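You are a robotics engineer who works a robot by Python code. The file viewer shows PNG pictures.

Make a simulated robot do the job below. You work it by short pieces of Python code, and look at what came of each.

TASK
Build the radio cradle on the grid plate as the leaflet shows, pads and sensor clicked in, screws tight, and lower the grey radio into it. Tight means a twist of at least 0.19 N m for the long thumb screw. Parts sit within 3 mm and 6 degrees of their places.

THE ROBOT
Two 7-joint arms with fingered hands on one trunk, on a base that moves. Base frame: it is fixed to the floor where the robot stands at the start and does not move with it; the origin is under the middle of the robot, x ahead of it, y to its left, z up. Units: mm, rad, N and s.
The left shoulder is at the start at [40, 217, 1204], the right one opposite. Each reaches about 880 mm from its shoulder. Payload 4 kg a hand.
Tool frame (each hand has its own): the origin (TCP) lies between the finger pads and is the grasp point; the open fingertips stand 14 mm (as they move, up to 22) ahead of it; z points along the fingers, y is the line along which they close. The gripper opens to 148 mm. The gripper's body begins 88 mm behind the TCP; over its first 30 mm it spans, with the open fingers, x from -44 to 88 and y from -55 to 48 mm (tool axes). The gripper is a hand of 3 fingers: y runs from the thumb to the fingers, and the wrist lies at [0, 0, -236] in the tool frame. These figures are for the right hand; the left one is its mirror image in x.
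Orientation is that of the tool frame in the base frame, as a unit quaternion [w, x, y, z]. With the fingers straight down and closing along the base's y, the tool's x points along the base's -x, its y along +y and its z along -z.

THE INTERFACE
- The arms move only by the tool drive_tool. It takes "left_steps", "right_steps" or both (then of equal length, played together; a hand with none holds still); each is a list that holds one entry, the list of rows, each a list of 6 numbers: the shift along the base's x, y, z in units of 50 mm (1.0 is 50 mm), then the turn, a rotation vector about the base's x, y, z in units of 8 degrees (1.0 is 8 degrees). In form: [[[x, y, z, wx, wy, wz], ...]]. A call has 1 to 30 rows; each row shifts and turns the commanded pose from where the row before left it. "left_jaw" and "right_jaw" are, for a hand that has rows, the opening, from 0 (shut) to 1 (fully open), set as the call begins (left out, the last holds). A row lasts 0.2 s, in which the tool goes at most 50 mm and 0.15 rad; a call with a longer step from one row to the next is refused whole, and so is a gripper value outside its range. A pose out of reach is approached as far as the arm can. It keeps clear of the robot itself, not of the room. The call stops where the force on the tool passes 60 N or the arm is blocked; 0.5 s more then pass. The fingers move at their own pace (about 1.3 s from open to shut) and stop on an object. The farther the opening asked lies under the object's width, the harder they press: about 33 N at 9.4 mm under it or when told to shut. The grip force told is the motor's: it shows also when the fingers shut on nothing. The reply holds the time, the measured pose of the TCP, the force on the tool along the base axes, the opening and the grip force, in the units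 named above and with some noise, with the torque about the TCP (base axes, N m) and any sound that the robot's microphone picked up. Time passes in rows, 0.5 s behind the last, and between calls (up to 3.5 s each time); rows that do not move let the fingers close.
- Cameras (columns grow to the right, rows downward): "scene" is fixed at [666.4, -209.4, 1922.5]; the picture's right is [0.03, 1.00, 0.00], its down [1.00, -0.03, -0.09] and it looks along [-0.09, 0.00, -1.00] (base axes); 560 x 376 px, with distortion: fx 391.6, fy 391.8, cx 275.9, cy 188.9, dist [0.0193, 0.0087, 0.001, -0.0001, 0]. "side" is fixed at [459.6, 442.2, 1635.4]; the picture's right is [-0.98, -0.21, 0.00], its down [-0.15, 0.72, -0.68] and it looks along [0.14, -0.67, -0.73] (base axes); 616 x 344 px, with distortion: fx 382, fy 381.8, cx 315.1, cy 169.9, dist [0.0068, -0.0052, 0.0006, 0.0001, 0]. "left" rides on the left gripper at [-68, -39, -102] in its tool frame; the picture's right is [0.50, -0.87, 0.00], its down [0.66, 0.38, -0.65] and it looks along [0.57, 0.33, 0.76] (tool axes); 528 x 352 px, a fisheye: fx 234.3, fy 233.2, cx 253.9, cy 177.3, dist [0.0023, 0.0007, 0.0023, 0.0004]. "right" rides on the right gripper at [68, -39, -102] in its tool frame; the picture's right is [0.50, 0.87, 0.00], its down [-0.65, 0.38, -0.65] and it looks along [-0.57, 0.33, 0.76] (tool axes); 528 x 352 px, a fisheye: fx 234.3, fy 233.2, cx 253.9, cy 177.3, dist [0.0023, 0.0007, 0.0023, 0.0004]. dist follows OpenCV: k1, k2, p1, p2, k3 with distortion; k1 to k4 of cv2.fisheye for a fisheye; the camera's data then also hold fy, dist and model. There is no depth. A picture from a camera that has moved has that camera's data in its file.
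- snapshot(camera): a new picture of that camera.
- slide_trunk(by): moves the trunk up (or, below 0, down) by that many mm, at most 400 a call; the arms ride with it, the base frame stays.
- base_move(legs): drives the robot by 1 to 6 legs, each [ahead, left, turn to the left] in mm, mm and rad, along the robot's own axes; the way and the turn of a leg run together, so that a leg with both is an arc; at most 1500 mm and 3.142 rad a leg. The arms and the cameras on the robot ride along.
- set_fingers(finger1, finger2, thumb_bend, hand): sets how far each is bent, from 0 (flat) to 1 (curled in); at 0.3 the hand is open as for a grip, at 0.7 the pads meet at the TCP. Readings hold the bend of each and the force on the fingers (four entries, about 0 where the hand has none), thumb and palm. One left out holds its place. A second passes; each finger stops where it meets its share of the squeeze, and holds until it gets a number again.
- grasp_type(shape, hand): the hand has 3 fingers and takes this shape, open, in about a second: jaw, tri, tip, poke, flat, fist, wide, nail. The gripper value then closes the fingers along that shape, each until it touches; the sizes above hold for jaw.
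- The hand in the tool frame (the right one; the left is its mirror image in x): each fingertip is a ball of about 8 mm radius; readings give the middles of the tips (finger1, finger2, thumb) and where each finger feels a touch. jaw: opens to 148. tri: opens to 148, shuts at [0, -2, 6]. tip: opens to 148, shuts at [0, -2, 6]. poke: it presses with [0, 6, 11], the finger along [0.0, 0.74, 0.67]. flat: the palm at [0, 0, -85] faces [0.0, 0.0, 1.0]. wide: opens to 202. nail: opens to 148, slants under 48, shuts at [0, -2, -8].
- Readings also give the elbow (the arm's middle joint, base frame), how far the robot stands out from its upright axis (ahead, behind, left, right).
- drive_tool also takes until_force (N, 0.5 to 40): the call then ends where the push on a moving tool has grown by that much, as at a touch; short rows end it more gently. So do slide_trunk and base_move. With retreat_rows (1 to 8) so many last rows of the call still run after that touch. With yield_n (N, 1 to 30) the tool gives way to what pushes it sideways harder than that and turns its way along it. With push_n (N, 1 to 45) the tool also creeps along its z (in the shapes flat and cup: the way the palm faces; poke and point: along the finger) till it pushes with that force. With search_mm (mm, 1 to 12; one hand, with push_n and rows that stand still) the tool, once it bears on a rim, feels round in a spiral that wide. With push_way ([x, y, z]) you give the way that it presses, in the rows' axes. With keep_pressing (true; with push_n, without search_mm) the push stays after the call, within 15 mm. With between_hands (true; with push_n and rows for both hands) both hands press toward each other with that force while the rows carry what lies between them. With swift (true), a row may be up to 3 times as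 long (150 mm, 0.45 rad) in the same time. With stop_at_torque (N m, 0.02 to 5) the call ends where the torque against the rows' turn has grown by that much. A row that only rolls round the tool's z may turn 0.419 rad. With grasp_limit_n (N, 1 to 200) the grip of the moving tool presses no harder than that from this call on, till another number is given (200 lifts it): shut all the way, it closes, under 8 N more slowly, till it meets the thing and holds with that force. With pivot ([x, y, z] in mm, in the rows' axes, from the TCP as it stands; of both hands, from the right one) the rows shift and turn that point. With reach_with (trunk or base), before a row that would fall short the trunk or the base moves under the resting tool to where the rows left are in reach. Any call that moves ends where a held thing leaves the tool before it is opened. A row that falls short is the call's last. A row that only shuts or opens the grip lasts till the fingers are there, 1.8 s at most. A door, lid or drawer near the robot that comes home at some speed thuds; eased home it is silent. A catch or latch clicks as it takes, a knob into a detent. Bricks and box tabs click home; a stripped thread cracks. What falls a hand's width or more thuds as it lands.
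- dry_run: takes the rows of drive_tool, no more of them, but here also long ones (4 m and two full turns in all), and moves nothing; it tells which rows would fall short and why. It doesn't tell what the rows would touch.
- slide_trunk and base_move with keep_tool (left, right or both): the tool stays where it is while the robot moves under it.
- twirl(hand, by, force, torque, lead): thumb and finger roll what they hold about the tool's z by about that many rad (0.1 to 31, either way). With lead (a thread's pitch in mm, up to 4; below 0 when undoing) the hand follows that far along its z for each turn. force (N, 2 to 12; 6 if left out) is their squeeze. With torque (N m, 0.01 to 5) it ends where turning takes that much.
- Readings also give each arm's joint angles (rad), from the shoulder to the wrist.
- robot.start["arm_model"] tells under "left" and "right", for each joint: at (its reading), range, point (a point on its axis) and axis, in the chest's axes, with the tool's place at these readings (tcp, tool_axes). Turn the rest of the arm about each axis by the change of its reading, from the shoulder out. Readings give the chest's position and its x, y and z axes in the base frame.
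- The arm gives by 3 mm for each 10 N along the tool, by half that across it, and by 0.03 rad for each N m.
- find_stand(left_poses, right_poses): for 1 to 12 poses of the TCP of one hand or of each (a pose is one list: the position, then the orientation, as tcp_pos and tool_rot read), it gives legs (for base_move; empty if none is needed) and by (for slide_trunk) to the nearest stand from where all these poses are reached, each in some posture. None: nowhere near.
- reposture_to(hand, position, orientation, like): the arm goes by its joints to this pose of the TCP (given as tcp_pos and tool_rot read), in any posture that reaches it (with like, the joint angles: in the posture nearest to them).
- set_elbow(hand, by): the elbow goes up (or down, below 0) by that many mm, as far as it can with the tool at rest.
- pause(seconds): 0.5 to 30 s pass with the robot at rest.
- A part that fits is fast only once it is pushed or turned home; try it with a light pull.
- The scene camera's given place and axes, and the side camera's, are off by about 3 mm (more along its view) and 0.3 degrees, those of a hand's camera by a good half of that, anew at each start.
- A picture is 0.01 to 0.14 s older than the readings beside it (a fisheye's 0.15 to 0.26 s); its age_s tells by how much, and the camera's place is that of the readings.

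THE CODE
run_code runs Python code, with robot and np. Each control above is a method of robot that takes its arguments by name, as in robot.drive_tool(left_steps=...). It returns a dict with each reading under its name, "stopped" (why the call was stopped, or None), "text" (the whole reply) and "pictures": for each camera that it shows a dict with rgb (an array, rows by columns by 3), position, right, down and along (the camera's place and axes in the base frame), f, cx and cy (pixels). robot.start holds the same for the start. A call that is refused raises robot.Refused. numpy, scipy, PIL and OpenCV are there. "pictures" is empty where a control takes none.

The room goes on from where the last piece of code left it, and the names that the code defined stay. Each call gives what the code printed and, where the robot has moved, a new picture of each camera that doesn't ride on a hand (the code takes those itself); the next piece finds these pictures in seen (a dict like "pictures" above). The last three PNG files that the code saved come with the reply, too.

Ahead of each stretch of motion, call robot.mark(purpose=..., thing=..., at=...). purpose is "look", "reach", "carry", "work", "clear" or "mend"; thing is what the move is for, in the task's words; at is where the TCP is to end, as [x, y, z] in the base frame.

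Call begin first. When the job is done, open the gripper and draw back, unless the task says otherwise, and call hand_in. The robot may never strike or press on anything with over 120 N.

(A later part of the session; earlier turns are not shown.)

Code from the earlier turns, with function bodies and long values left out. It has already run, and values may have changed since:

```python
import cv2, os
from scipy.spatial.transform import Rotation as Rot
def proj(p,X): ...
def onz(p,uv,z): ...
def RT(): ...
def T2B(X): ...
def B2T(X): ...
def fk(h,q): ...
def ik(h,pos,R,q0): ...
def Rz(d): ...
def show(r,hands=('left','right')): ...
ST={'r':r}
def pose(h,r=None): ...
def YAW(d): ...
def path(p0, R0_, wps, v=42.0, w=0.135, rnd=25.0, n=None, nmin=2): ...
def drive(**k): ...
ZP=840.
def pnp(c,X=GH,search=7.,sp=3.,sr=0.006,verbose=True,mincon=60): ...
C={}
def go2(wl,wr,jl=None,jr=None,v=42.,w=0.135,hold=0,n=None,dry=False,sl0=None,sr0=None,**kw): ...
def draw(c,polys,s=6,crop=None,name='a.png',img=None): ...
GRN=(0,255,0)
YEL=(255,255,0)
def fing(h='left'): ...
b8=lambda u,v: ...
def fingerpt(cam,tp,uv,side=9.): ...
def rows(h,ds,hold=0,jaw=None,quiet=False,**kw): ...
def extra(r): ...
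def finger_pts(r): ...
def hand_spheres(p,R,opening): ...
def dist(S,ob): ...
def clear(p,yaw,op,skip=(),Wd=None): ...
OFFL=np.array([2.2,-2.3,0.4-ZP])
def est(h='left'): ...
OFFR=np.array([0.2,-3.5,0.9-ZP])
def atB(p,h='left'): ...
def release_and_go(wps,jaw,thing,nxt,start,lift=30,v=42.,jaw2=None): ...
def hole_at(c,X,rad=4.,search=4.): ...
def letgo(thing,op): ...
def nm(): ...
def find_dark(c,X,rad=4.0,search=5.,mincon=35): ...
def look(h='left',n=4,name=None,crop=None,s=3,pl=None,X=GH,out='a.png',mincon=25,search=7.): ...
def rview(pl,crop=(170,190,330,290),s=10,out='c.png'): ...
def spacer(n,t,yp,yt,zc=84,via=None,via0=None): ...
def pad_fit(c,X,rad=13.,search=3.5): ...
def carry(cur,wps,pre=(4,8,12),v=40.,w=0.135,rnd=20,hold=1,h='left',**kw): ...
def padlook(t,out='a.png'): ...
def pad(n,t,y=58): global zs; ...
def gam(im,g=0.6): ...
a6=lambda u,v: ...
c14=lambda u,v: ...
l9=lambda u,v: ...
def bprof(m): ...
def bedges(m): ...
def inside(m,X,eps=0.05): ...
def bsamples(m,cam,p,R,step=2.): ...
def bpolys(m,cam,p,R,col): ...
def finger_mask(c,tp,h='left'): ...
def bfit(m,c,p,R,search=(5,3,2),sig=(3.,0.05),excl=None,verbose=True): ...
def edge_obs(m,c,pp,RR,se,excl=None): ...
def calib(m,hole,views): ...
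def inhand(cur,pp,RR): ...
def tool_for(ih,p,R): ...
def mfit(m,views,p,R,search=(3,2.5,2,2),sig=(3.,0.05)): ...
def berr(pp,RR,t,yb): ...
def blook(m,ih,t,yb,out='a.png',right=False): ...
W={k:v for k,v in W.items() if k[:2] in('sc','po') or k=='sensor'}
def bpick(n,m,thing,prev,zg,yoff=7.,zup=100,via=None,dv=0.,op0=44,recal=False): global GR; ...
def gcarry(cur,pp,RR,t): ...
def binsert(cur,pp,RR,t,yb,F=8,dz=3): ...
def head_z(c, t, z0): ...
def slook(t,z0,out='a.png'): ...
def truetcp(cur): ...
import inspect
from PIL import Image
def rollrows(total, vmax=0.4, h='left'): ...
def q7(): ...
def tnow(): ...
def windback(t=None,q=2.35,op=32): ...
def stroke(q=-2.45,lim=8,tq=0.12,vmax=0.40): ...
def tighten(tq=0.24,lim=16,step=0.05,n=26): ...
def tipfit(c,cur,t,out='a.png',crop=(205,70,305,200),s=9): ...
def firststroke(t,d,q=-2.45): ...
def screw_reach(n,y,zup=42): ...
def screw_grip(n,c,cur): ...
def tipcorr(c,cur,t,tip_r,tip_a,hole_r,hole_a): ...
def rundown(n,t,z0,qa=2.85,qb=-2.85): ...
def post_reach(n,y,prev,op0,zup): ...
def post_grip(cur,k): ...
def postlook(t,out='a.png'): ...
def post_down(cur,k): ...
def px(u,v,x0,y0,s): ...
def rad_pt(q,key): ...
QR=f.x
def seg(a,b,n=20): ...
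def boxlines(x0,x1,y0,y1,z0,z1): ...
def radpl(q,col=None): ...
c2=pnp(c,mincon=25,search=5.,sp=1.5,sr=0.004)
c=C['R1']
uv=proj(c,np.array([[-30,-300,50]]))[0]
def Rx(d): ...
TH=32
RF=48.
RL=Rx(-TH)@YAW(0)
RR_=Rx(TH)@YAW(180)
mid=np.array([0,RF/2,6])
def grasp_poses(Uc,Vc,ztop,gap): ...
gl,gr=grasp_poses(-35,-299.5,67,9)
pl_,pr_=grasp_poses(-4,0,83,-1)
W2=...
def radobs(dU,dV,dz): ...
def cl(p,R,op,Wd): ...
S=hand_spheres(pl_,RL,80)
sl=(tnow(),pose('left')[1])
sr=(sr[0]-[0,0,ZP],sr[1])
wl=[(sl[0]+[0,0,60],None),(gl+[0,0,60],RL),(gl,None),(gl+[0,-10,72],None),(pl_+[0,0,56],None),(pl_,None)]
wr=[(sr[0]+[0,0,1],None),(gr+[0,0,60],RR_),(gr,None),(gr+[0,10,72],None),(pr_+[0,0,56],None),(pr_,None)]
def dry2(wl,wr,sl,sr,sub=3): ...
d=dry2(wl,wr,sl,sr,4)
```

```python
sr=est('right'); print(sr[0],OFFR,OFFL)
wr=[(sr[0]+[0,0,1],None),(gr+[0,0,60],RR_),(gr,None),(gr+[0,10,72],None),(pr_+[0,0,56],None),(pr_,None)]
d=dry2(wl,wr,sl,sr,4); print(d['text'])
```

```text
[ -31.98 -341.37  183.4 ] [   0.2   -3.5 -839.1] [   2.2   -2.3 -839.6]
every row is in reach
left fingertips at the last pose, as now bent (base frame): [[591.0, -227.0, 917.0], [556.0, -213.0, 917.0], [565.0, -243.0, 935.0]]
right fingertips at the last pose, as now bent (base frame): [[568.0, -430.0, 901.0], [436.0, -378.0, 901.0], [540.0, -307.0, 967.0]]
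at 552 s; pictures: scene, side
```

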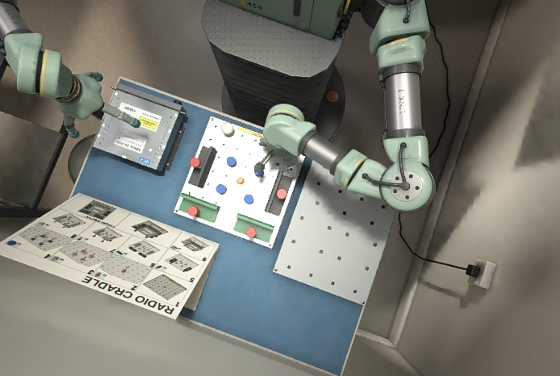

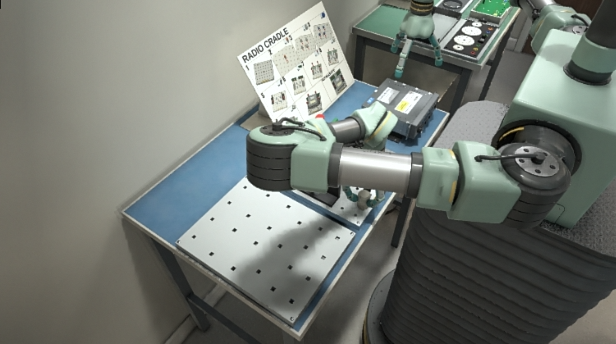

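```python
r=ST['r']; cp=np.array(r['chest position']); ca=np.array(r['chest axes']).T
def tochest(p,R,h):
    pb=T2B(np.array(p,float)-(OFFL if h=='left' else OFFR)); return ca.T@(pb-cp), ca.T@RT()@R
for h,wp,s in (('left',wl,sl),('right',wr,sr)):
    q=np.array(r[h+'_joint angles']); a=s
    for p,R in wp:
        R=a[1] if R is None else R; rv=Rot.from_matrix(R@a[1].T).as_rotvec()
        for k in range(1,9):
            q,e=ik(h,*tochest(a[0]+(p-a[0])*k/8,Rot.from_rotvec(rv*k/8).as_matrix()@a[1],h),q)
        pts=fk(h,q)[2]; print(h,q.round(2),round(e,1),'elbow',(B2T(ca@pts[3]+cp)-[0,0,ZP]).round(0)); a=(p,R)
# leaflet views: find pictures that see the last panel best
Xp=np.array([178+0.58*45,-345,40.])
sc=[]
for k,c_ in C.items():
    try:
        uv=proj(c_,np.array([Xp,Xp+[0,10,0],Xp+[5,0,8.66]])); 
        d=Xp-c_['position']
        if d@c_['along']>0 and 10<uv[0,0]<c_['rgb'].shape[1]-10 and 10<uv[0,1]<c_['rgb'].shape[0]-10: sc.append((round(float(np.linalg.norm(uv[1]-uv[0])),1),round(float(np.linalg.norm(uv[2]-uv[0])),1),k,uv[0].round(0)))
    except Exception as e: pass
print(sorted(sc,key=lambda a:-min(a[0],a[1]))[:12])
```

```text
left [ 1.72  0.51 -1.89  2.36 -2.11  1.55 -0.02] 0.0 elbow [-80. 346. 409.]
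left [ 1.5   0.09 -1.59  1.74 -2.02  1.17 -0.23] 0.0 elbow [-45. 196. 340.]
left [ 1.39  0.09 -1.66  1.7  -2.1   1.1  -0.22] 0.0 elbow [-50. 195. 300.]
left [ 1.52  0.07 -1.58  1.71 -2.    1.19 -0.23] 0.0 elbow [-45. 186. 348.]
left [ 1.51  0.85 -1.57  2.   -1.71  1.23 -0.83] 0.0 elbow [-147.  448.  353.]
left [ 1.41  0.84 -1.61  1.97 -1.77  1.13 -0.83] 0.0 elbow [-148.  445.  324.]
right [ 1.66  1.07 -1.51  2.03 -2.16  2.06  0.79] 0.0 elbow [-215. -547.  387.]
right [ 1.43  1.34 -1.51  1.74 -1.54  1.55 -1.73] 0.0 elbow [-303. -589.  354.]
right [ 1.31  1.31 -1.55  1.7  -1.51  1.39 -1.75] 0.0 elbow [-297. -586.  337.]
right [ 1.45  1.33 -1.5   1.77 -1.55  1.57 -1.68] 0.0 elbow [-300. -588.  356.]
right [ 1.44  0.71 -1.47  1.97 -1.83  1.29 -0.72] 0.0 elbow [-119. -455.  333.]
right [ 1.34  0.7  -1.52  1.95 -1.9   1.2  -0.72] 0.0 elbow [-123. -453.  301.]
[(7.0, 7.1, 'R3', array([72., 99.])), (7.0, 7.1, 'R9', array([72., 99.])), (5.1, 5.1, 'R1', array([136., 165.])), (4.5, 5.9, 'L47', array([190., 314.])), (4.4, 5.8, 'L46', array([188., 301.])), (4.3, 5.7, 'L69', array([256., 295.])), (4.3, 5.7, 'RS1', array([256., 295.])), (4.0, 6.7, 'L83', array([102., 230.])), (4.0, 7.0, 'L84', array([ 96., 242.])), (3.4, 5.6, 'L11', array([490., 241.])), (3.4, 5.7, 'L12', array([496., 251.])), (3.8, 2.9, 'S1', array([ 89., 207.]))]
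at 552 s; pictures: none, as the robot has not moved
```

```python
def leaf(c,v0,v1,s0,s1,sc=8):
    # leaflet plane; s along the slope from the bottom edge
    vv,ss=np.meshgrid(np.arange(v1,v0,-1/sc),np.arange(s1,s0,-1/sc))
    X=np.stack([178+0.5*ss,vv,-5+0.866*ss],-1); uv=proj(c,X.reshape(-1,3)).reshape(vv.shape+(2,)).astype(np.float32)
    return cv2.remap(c['rgb'],uv[...,0],uv[...,1],cv2.INTER_CUBIC)
ims=[leaf(C[k],-395,-265,5,105,5) for k in ('R9','R1','L47','L84')]
Image.fromarray(np.vstack([np.hstack(ims[:2]),np.hstack(ims[2:])])).save('a.png')
acc=(leaf(C['R9'],-385,-275,10,100,12).astype(float)+leaf(C['R3'],-385,-275,10,100,12))/2
Image.fromarray(acc.astype(np.uint8)).save('b.png')
```

```text
at 552 s; pictures: a.png, b.png
```

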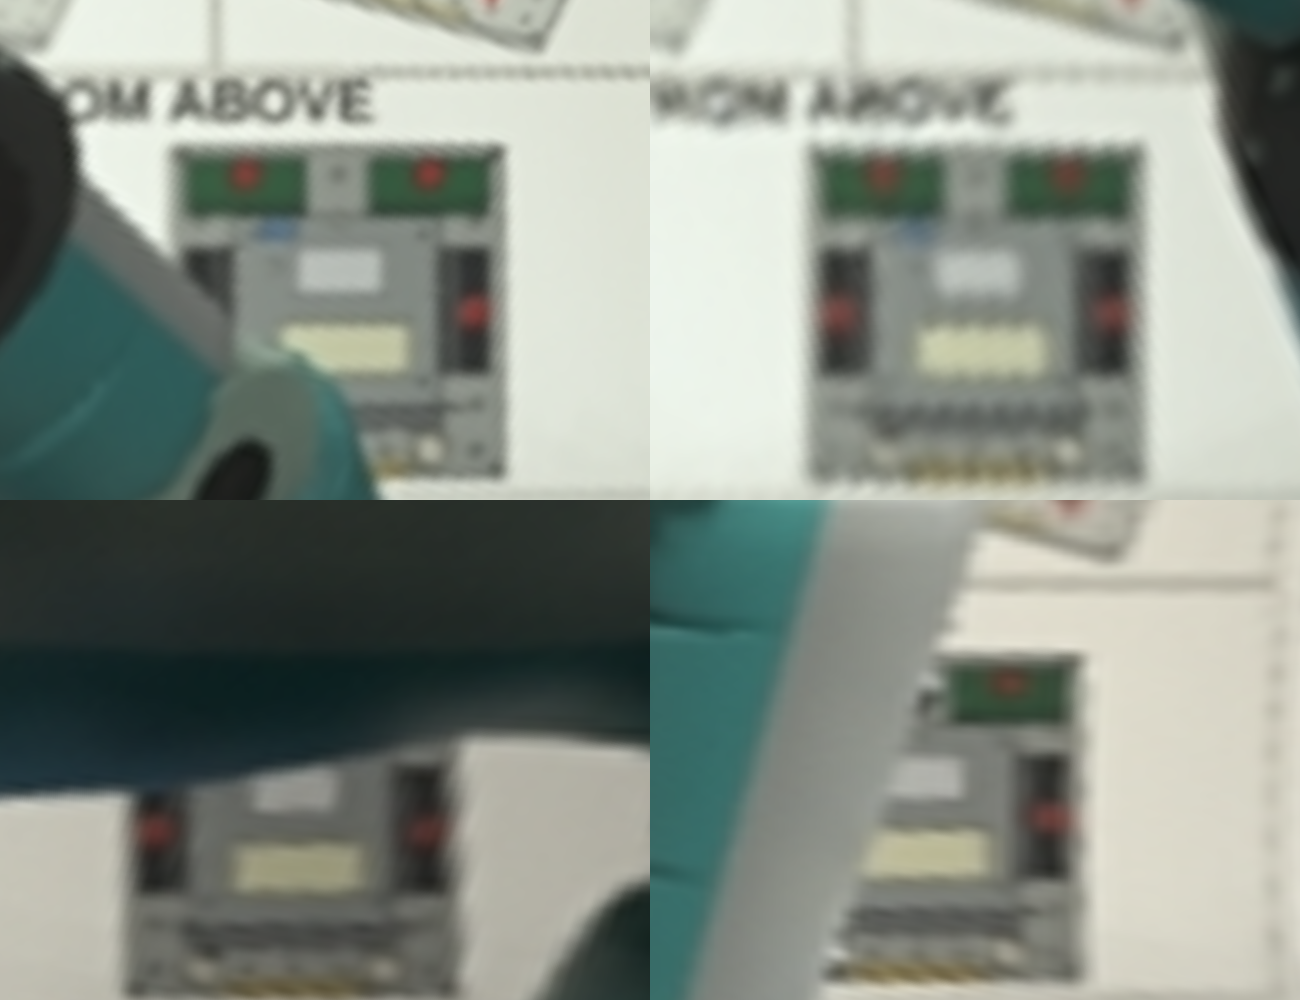

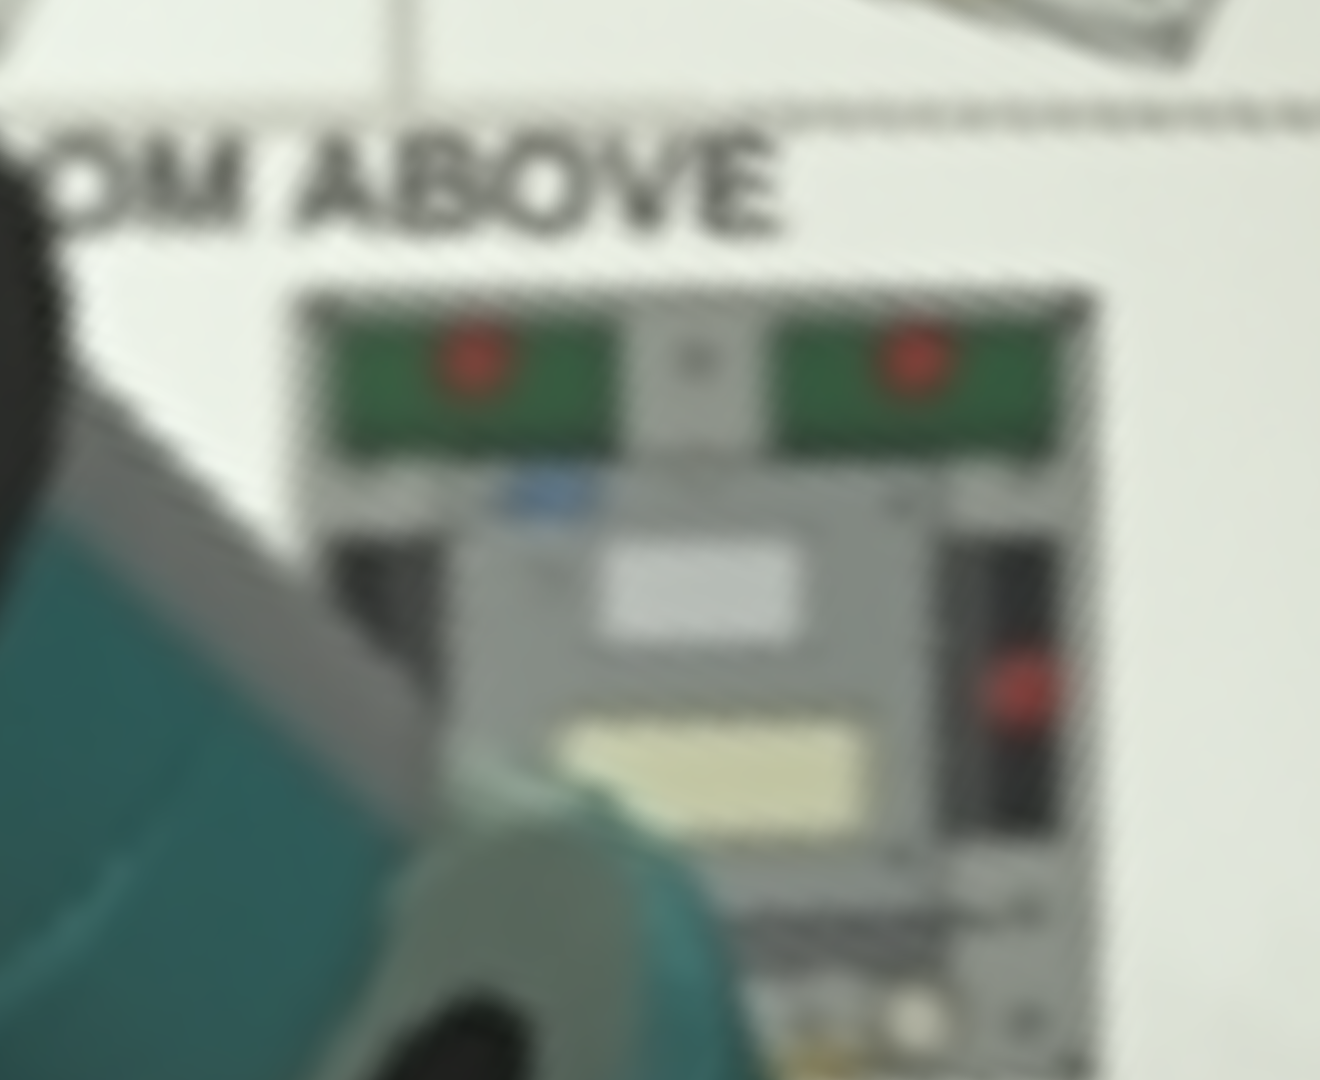

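```python
C['R9']=c2; c=c2
for n_,pts in {'white':[(262,466),(315,852),(517,455),(535,843)],'big':[(672,322),(662,903),(890,900)],'blue':[(220,848),(240,967),(283,845),(300,963)]}.items():
    print(n_,[onz(c,px(u,v,150,15,6),67)[:2].round(1).tolist() for u,v in pts])
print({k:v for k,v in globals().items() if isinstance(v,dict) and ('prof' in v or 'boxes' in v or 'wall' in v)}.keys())
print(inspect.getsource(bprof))
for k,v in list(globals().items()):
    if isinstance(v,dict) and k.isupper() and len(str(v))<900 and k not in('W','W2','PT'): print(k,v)
```

```text
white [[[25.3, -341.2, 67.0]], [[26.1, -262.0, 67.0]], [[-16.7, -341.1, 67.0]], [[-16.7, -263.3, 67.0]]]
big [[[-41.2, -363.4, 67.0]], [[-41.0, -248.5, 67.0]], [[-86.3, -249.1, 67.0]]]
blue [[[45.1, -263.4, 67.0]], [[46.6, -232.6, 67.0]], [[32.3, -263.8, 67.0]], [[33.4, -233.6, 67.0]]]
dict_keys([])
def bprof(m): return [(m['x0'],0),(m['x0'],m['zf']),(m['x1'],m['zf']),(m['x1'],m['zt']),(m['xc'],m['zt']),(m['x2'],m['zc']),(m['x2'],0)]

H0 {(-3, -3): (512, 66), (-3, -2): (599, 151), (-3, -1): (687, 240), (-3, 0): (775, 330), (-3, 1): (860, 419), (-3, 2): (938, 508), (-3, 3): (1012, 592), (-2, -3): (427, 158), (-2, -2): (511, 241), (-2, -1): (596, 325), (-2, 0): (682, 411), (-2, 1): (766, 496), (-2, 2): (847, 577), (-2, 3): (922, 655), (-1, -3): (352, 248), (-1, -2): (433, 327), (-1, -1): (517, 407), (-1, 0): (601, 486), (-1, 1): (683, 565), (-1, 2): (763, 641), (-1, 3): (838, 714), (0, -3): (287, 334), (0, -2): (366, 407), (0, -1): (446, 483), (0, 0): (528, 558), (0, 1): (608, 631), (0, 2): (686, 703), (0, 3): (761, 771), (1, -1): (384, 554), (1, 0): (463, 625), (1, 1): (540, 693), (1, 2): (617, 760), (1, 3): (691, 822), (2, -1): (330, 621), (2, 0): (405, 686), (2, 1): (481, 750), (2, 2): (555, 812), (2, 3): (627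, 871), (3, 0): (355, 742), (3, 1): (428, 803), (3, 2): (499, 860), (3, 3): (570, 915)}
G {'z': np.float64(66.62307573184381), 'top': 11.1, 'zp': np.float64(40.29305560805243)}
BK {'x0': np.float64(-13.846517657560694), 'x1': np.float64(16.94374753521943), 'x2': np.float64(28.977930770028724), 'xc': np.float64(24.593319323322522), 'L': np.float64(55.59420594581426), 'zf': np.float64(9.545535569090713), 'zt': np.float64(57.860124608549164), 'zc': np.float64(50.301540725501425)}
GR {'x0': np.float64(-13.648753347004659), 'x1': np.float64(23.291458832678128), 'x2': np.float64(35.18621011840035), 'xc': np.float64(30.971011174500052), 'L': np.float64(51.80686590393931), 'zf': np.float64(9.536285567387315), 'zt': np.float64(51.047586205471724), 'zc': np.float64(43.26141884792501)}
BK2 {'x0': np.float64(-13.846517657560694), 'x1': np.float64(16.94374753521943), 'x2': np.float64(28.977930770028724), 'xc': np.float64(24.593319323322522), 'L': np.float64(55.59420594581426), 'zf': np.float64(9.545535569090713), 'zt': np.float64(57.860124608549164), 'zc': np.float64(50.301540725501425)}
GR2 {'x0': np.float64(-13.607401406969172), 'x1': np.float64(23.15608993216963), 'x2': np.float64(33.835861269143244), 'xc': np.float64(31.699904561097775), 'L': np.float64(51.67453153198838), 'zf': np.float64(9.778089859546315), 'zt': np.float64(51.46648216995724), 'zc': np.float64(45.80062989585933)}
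at 552 s; pictures: none, as the robot has not moved
```

```python
st=(tnow(),pose('left')[1])
robot.mark(purpose='clear',thing='white post',at=atB(st[0]+[0,0,58]))
r=rows('left',[[0,0,0],[0,0,12],[0,0,26],[0,0,20]],jaw=46/148,grasp_limit_n=200)
sl=(tnow(),pose('left')[1]); sr=est('right')
gl,gr=grasp_poses(-35,-299.4,67,9)
wl=[(gl+[0,0,62],RL),(gl,None)]; wr=[(gr+[0,0,62],RR_),(gr,None)]
n=max(len(path(*sl,wl,42,0.14)[0]),len(path(*sr,wr,42,0.14)[0]))-1; print(n)
for h,s,w_ in (('L',sl,wl),('R',sr,wr)):
    ps,Rs=path(*s,w_,42,0.14,n=n); best={}
    for p_,R_ in zip(ps,Rs):
        for k,v in cl(p_,R_,80,{**W2,**radobs(0,0,0)}).items(): best[k]=min(v,best.get(k,99))
    print(h,best)
d=go2(wl,wr,w=0.14,hold=1,dry=True,sl0=sl,sr0=sr)
```

```text
t 554.6 stopped: None
left T [-121.4   81.9  932.7] ypr [ 9.9 -0.1 -0.1] F [-0.3  0.7 -0.4] M [-0.03  0.01  0.  ] w 46.5 g 0.0 q [ 1.71  0.52 -1.89  2.38 -2.13  1.56  0.01]
  tips [[-26.0, 16.3, 5.5], [26.8, 16.2, 5.6], [-0.1, -30.9, 5.7]] ff [0.0, 0.0, 0.0, 0.1, 0.1, 0.0]
19
L {'bkL': 28.9, 'sR': 24.1, 'radio': 8.4, 'ears': 22.2}
R {'radio': 8.2, 'ears': 22.1}
20 rows; every row is in reach
left fingertips at the last pose, as now bent (base frame): [[465.0, -484.0, 901.0], [415.0, -464.0, 902.0], [426.0, -511.0, 926.0]]
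right fingertips at the last pose, as now bent (base frame): [[425.0, -706.0, 885.0], [293.0, -654.0, 885.0], [397.0, -583.0, 950.0]]
at 555 s; pictures: scene, side
```

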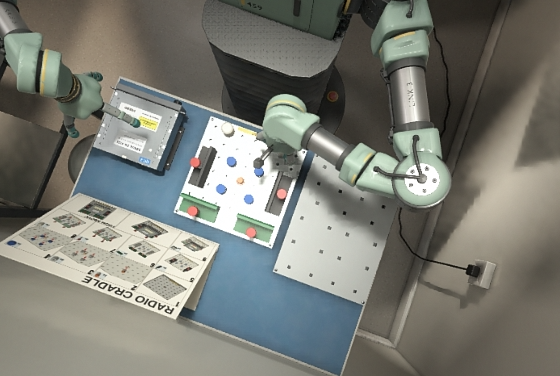

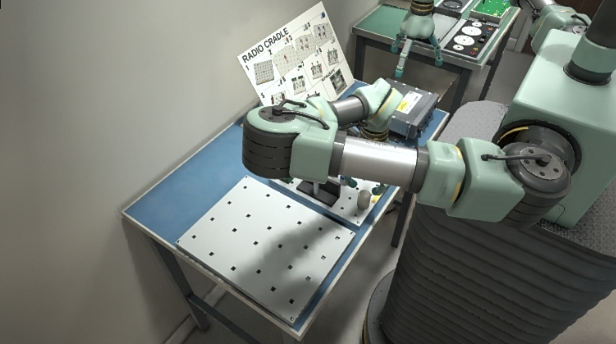

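```python
robot.mark(purpose='reach',thing='grey radio',at=atB(gl))
ST['both']=True
r=go2(wl,wr,jl=80/148,jr=80/148,w=0.14,hold=1,sl0=sl,sr0=sr); fing('left'); fing('right')
cL,curL=look('left',name=nm(),out=None); cR,curR=look('right',name=nm(),out=None)
print('L',tnow(),truetcp(curL),gl); print('R',est('right')[0],curR[0],gr)
draw(cL,radpl(QR),2.5,None,'a.png',img=gam(cL['rgb'],0.7)) if False else None
def draw2(c,pl,name): draw(c,pl,3,(40,0,480,352),name,img=gam(c['rgb'],0.7))
draw2(cL,radpl(QR),'a.png'); draw2(cR,radpl(QR),'b.png')
```

```text
t 559.0 stopped: None
left T [ -34.8 -206.3  915.5] ypr [  0.2   0.1 -31.9] F [ 0.8 -0.1  1. ] M [-0.02  0.01 -0.01] w 79.3 g 0.1 q [ 1.39  0.1  -1.65  1.72 -2.11  1.11 -0.22]
right T [ -35.5 -385.7  913.2] ypr [-179.8    0.1   32. ] F [0.  0.  0.9] M [0.04 0.01 0.  ] w 80.1 g 0.1 q [ 1.27  1.32 -1.5   1.72 -1.52  1.4  -1.74]
  tips [[-40.9, 24.0, 5.8], [41.1, 23.2, 6.5], [0.1, -48.5, 5.9]] ff [0.0, 0.0, 0.0, 0.0, 0.0, 0.1]
  tips [[42.2, 23.5, 6.2], [-42.9, 24.2, 5.7], [-0.2, -48.3, 6.8]] ff [0.0, 0.0, 0.0, 0.0, 0.0, 0.1]
  see: n 7 rms 0.15 d [ 1.3 -1.   2.4] tcp [ -31.81 -210.2    77.35] [  0.28   0.01 -31.97]
  see: n 2 rms 0.04 d [1.1 0.5 0.2] tcp [ -34.49 -388.47   73.64] [-179.96   -0.     32.03]
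L [ -33.41 -209.53   75.84] [ -33.03 -209.83   77.11] [ -35.   -210.07   73.81]
R [ -35.32 -389.16   74.1 ] [ -34.49 -388.47   73.64] [ -35.   -388.73   73.81]
at 559 s; pictures: scene, side, a.png, b.png
```

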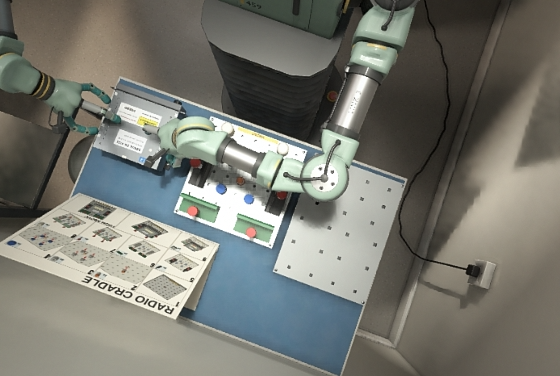

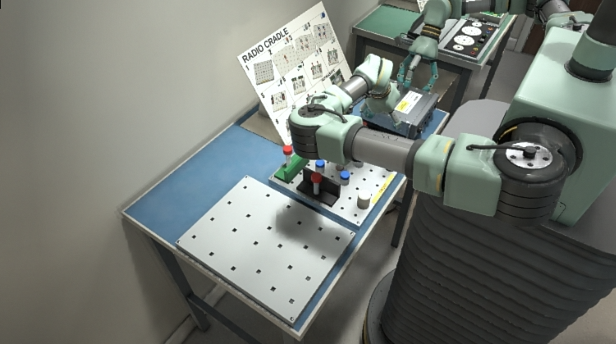

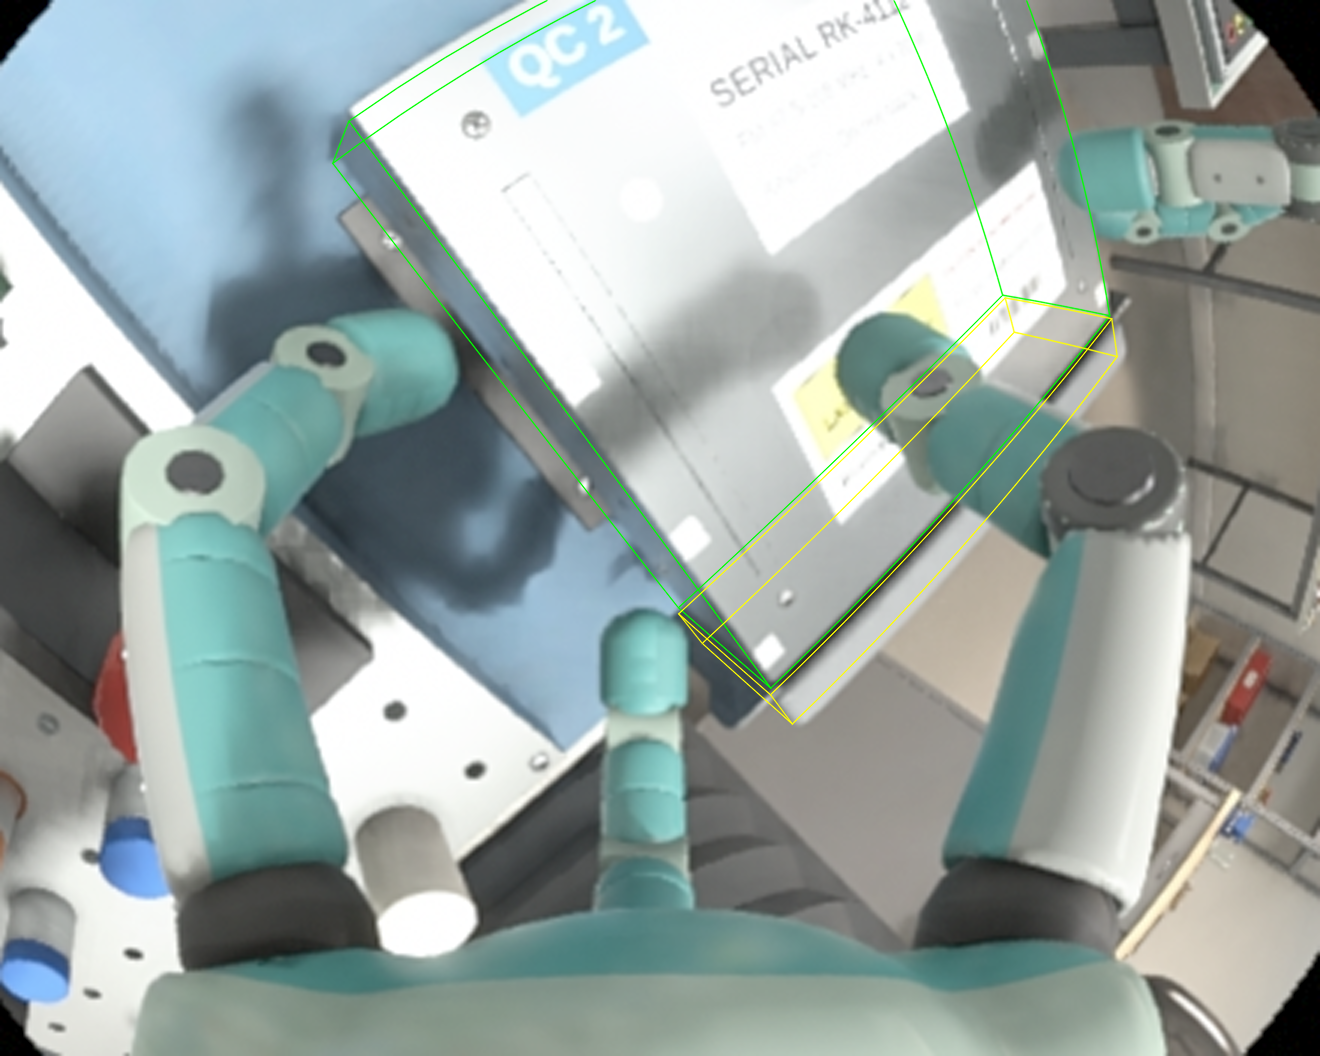

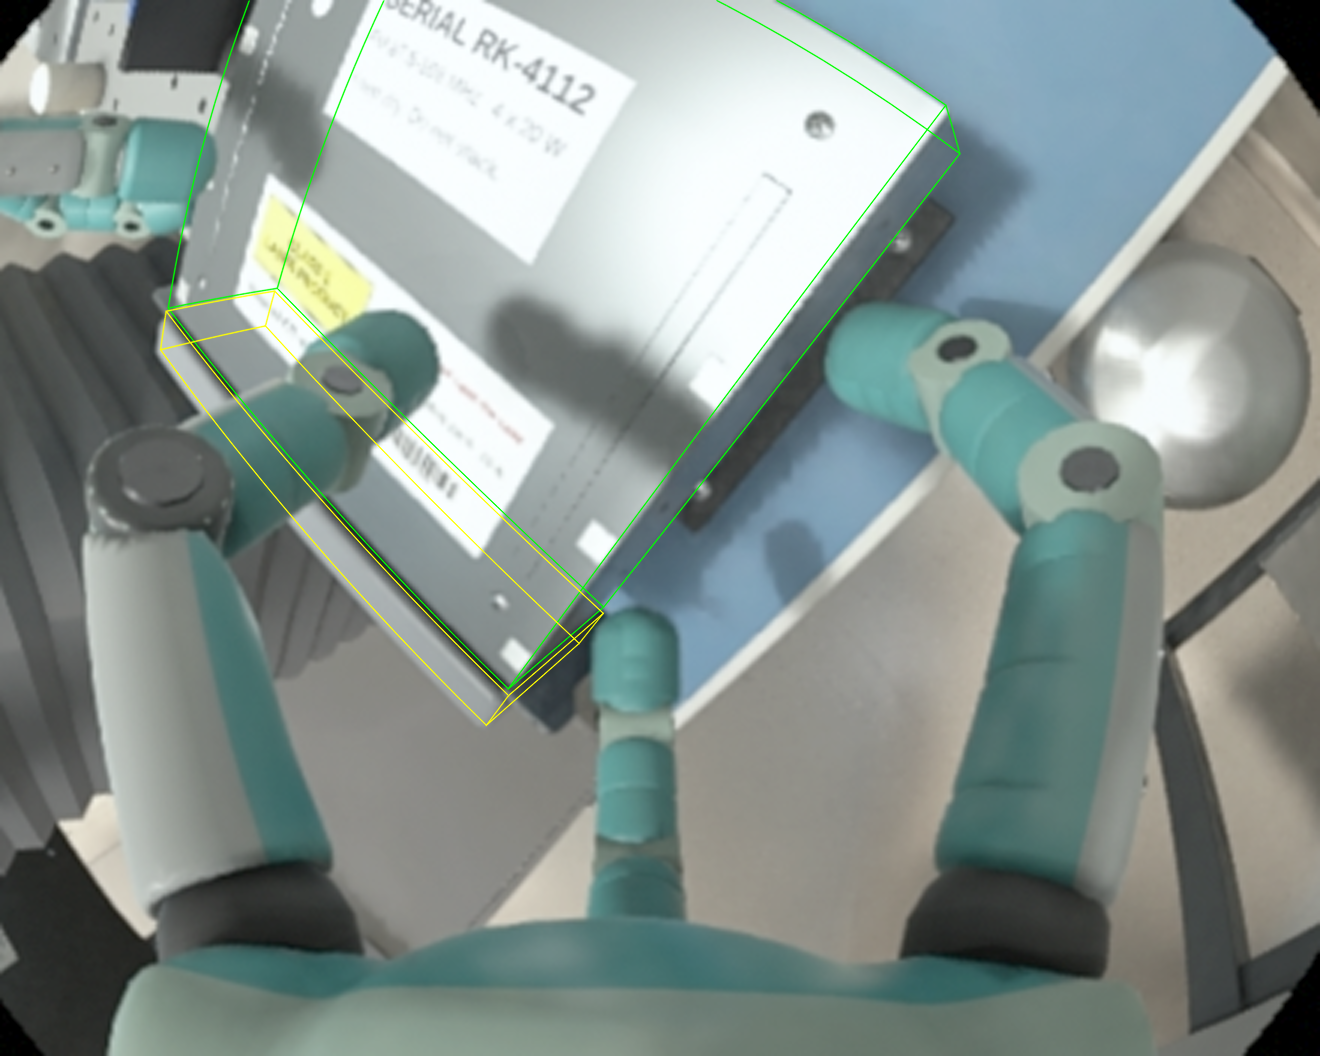

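```python
C['GL0']=cL; C['GR0']=cR
def rws(ds): return [[float(x) for x in np.r_[RT()@np.array(d[:3],float)/50,(RT()@np.array(d[3:],float)/8) if len(d)>3 else np.zeros(3)]] for d in ds]
def both(dl,dr,**kw):
    r=drive(left_steps=[rws(dl)],right_steps=[rws(dr)],**kw); show(r); extra(r); fing('left'); fing('right'); return r
Z0=[0,0,0]
r=both([[-1.7,0,-2.9]]+[Z0]*9,[[0,0,-0.5]]+[Z0]*9,between_hands=True,push_n=24)
print(r['text'][-600:])
cL,curL=look('left',name=nm(),out=None); cR,curR=look('right',name=nm(),out=None)
print('L',tnow(),truetcp(curL)); print('R',est('right')[0],curR[0])
draw2(cL,radpl(QR),'a.png'); draw2(cR,radpl(QR),'b.png')
```

```text
t 561.7 stopped: None
left T [ -35.  -224.   911.4] ypr [  0.6   0.1 -29.9] F [-1.4 28.   4.4] M [ 0.81 -0.01 -0.08] w 82.7 g 0.3 q [ 1.4   0.03 -1.66  1.64 -2.1   1.14 -0.22]
right T [ -35.2 -369.4  915.2] ypr [179.7  -0.3  29.9] F [ -0.6 -28.7   2.2] M [-0.81  0.08  0.05] w 83.6 g 0.1 q [ 1.27  1.31 -1.5   1.78 -1.58  1.37 -1.63]
   left_mean force : [5.38, 15.11, 3.93]
   left_touch : [[-44.2, 26.2, 14.7], [45.0, 27.2, 14.8], None]
   right_mean force : [-6.47, -15.51, 3.31]
   right_touch : [[44.2, 27.1, 14.8], [-45.0, 28.1, 14.0], None]
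  tips [[-41.6, 29.1, 6.1], [41.7, 29.6, 6.0], [0.1, -48.5, 5.9]] ff [13.3, 14.7, 0.1, 0.0, 0.1, 0.0]
  tips [[40.4, 29.0, 5.6], [-42.2, 30.4, 5.8], [-0.2, -48.3, 6.8]] ff [13.7, 14.7, 0.1, 0.0, 0.0, 0.0]
6], [-42.2, 30.4, 5.8], [-0.2, -48.3, 6.8]]
right_touch: [[44.2, 27.1, 14.8], [-45.0, 28.1, 14.0], -]
right_joint angles: [1.272, 1.309, -1.497, 1.784, -1.585, 1.374, -1.627]
right_elbow: [58.6, -740.9, 1179.2]
left joints allow a turn about the tool's z of: [2.967, -3.84]
right joints allow a turn about the tool's z of: [4.538, -1.222]
trunk travel left (down, up): [-379.0, 127.0]
robot x, y, heading: [120.9, -157.8, -0.384]
stands out: [512.0, 276.0, 276.0, 630.0]
chest position: [121.4, -163.4, 1210.0]
chest axes: [[0.9277, -0.3733, -0.0031], [0.3733, 0.9277, 0.0021], [0.0021, -0.003, 1.0]]
  see: n 6 rms 0.07 d [ 0.6 -2.6  1. ] tcp [ -33.52 -227.52   71.55] [  0.65   0.02 -29.79]
  see: n 5 rms 0.04 d [ 2.4  0.2 -0.1] tcp [ -32.84 -372.78   72.62] [179.65  -0.47  29.88]
L [ -33.6  -227.25   71.74] [ -34.75 -227.14   71.33]
R [ -34.99 -372.89   76.1 ] [ -32.84 -372.78   72.62]
at 562 s; pictures: scene, side, a.png, b.png
```

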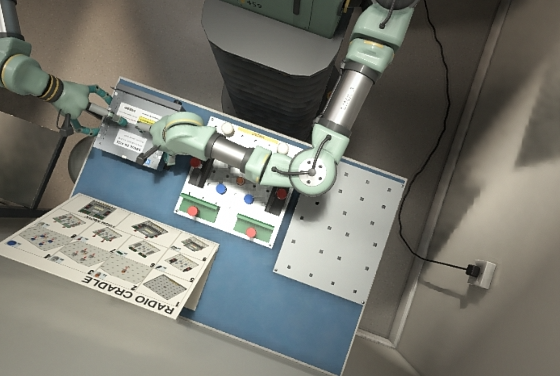

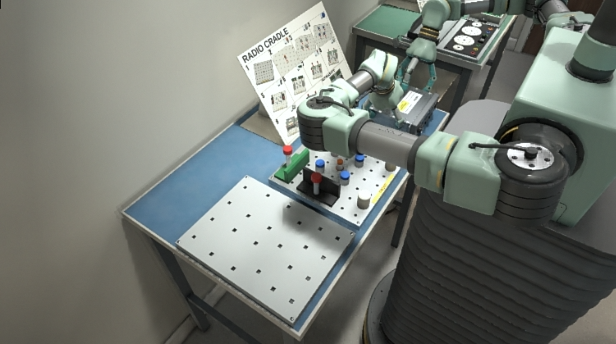

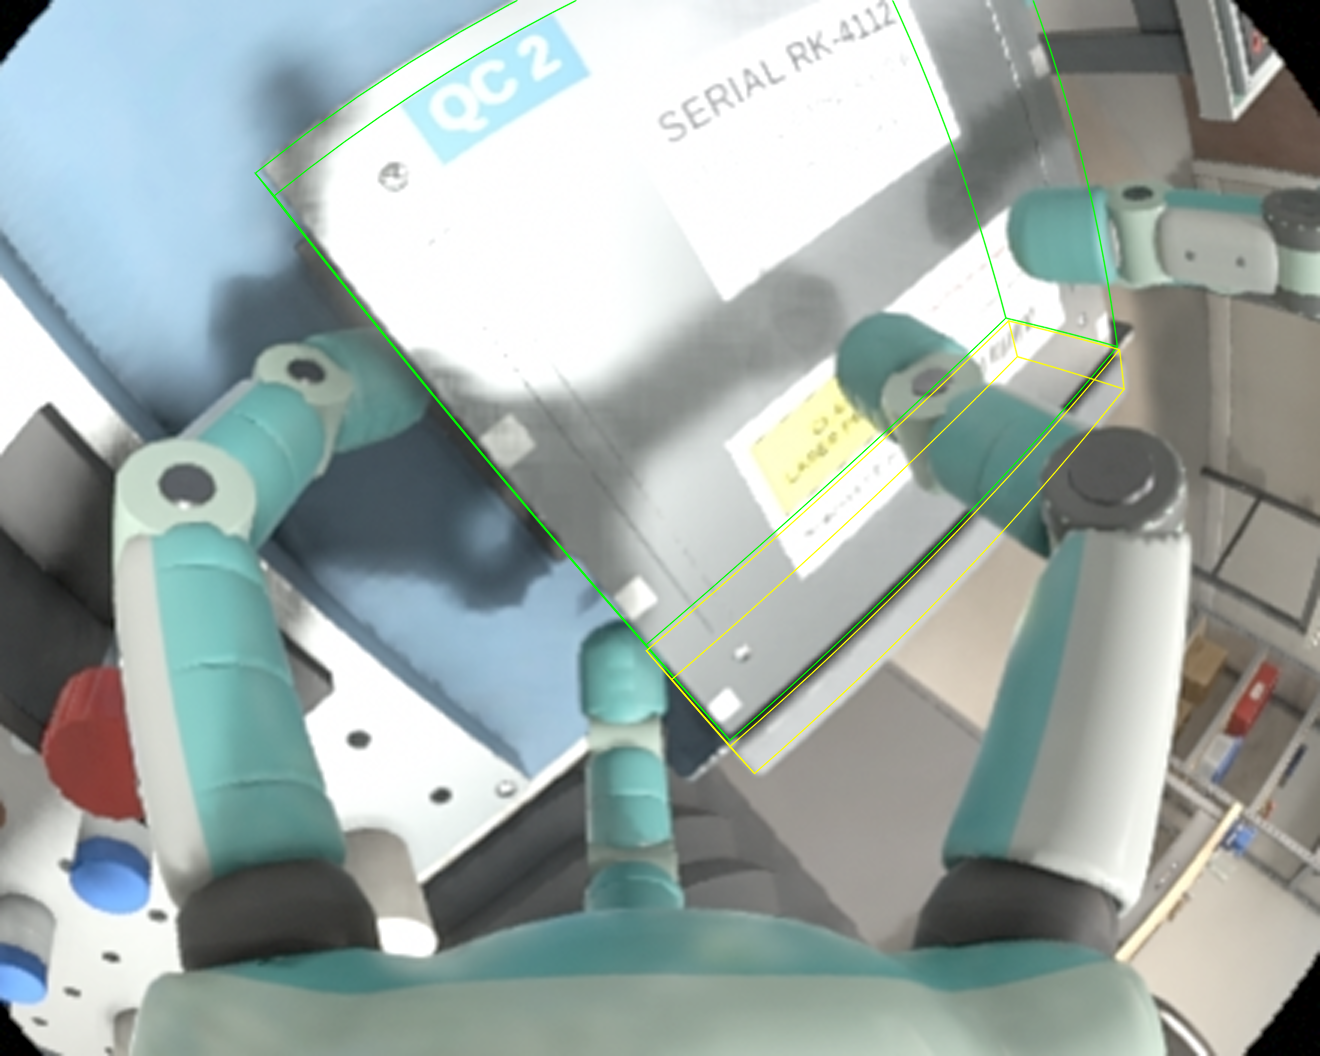

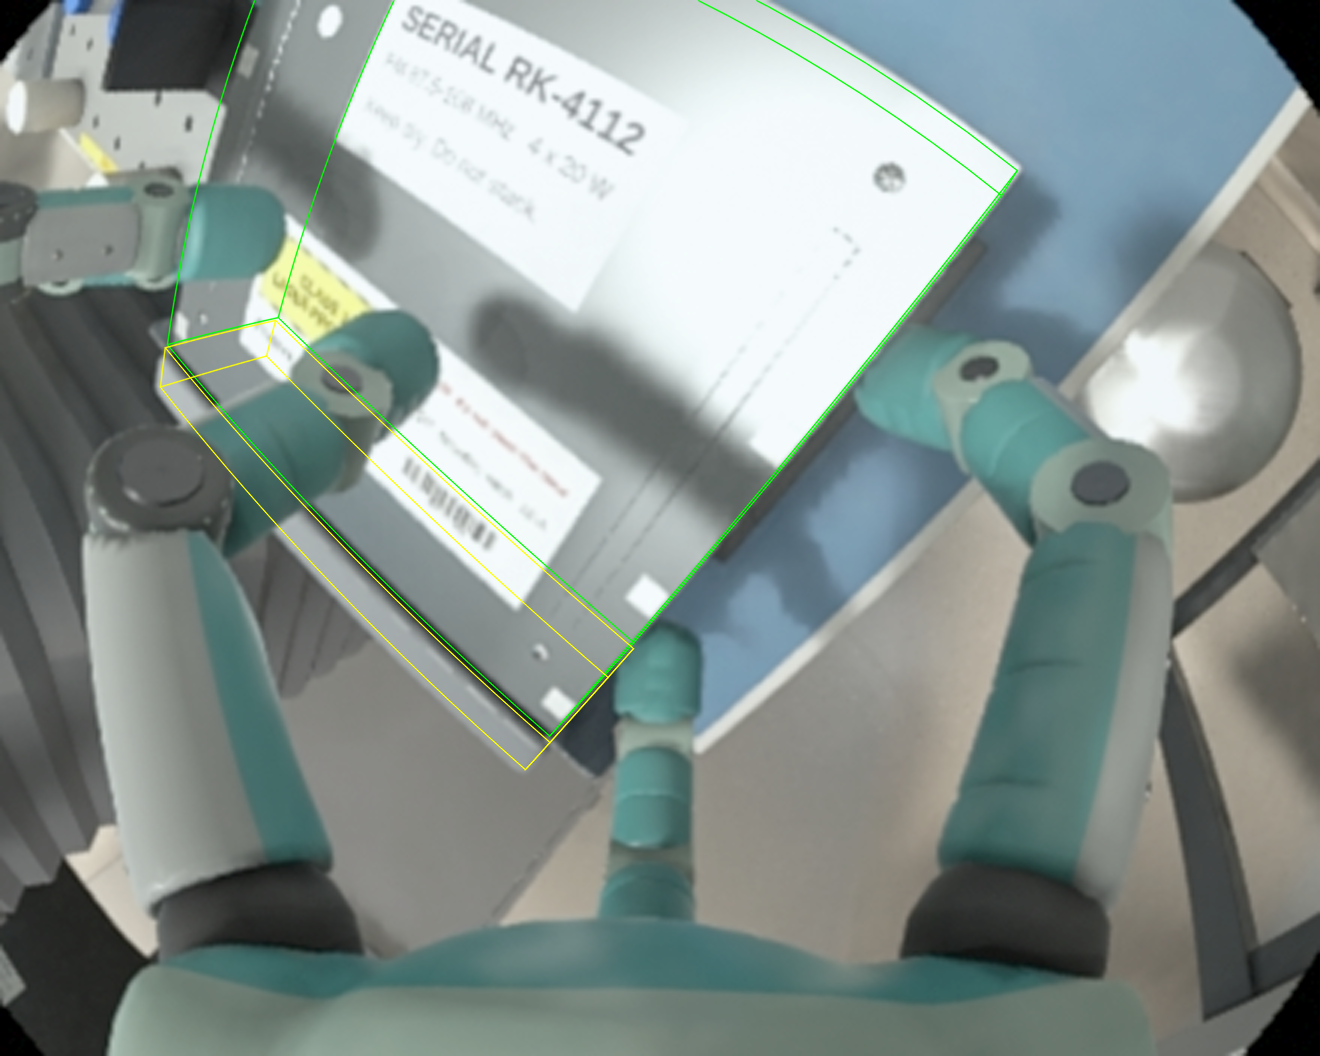

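```python
C['GL1']=cL; C['GR1']=cR
robot.mark(purpose='carry',thing='grey radio',at=atB(tnow()+[31.5,299.4,16]))
def piv(): 
    return [float(x) for x in RT()@((tnow()-est('right')[0])/2+[0,0,-30])]
up=[[0,0,2],[0,0,3],[0,0,5],[0,0,6],[0,0,4],Z0,Z0]
r=both(up,up,between_hands=True,push_n=26,pivot=piv())
cL,curL=look('left',name=nm(),out=None); cR,curR=look('right',name=nm(),out=None)
print('L',tnow(),truetcp(curL)); print('R',est('right')[0],curR[0])
q=QR.copy(); q[2]+=curL[0][2]-71.55
draw2(cL,radpl(q),'a.png'); draw2(cR,radpl(q),'b.png')
```

```text
t 563.8 stopped: None
left T [ -34.2 -216.9  926. ] ypr [  0.6   0.2 -29.6] F [ 0.1 30.8 -7.6] M [ 0.63 -0.1  -0.18] w 79.4 g 0.1 q [ 1.43  0.05 -1.64  1.68 -2.09  1.16 -0.21]
right T [ -34.7 -375.4  931.2] ypr [179.8  -0.1  29.9] F [  0.1 -31.3  -5.2] M [-0.7   0.05  0.08] w 80.3 g 0.0 q [ 1.3   1.33 -1.48  1.79 -1.59  1.43 -1.64]
   left_mean force : [11.39, 29.99, -6.67]
   left_touch : [[-45.2, 18.8, 13.9], [43.8, 19.7, 15.0], None]
   right_mean force : [-11.58, -29.61, -4.83]
   right_touch : [[45.6, 18.6, 15.4], [-43.9, 19.6, 14.8], None]
  tips [[-42.7, 22.1, 5.7], [41.1, 21.9, 6.6], [0.1, -48.5, 5.9]] ff [13.7, 17.6, 0.0, 0.0, 0.0, 0.0]
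  tips [[42.0, 23.2, 6.4], [-41.1, 23.7, 5.7], [-0.2, -48.3, 6.8]] ff [14.5, 16.8, 0.0, 0.0, 0.0, 0.0]
  see: n 6 rms 0.13 d [ 1.9 -1.1  0.3] tcp [ -31.85 -220.71   87.7 ] [  0.77   0.03 -29.71]
  no pnp operands could not be broadcast together with shapes (0,2) (0,)  nominal [ -35.64 -379.85   91.63] [179.79  -0.25  29.98]
L [ -32.85 -220.18   86.34] [ -33.08 -220.34   87.49]
R [ -34.53 -378.95   92.1 ] [ -35.64 -379.85   91.63]
at 564 s; pictures: scene, side, a.png, b.png
```

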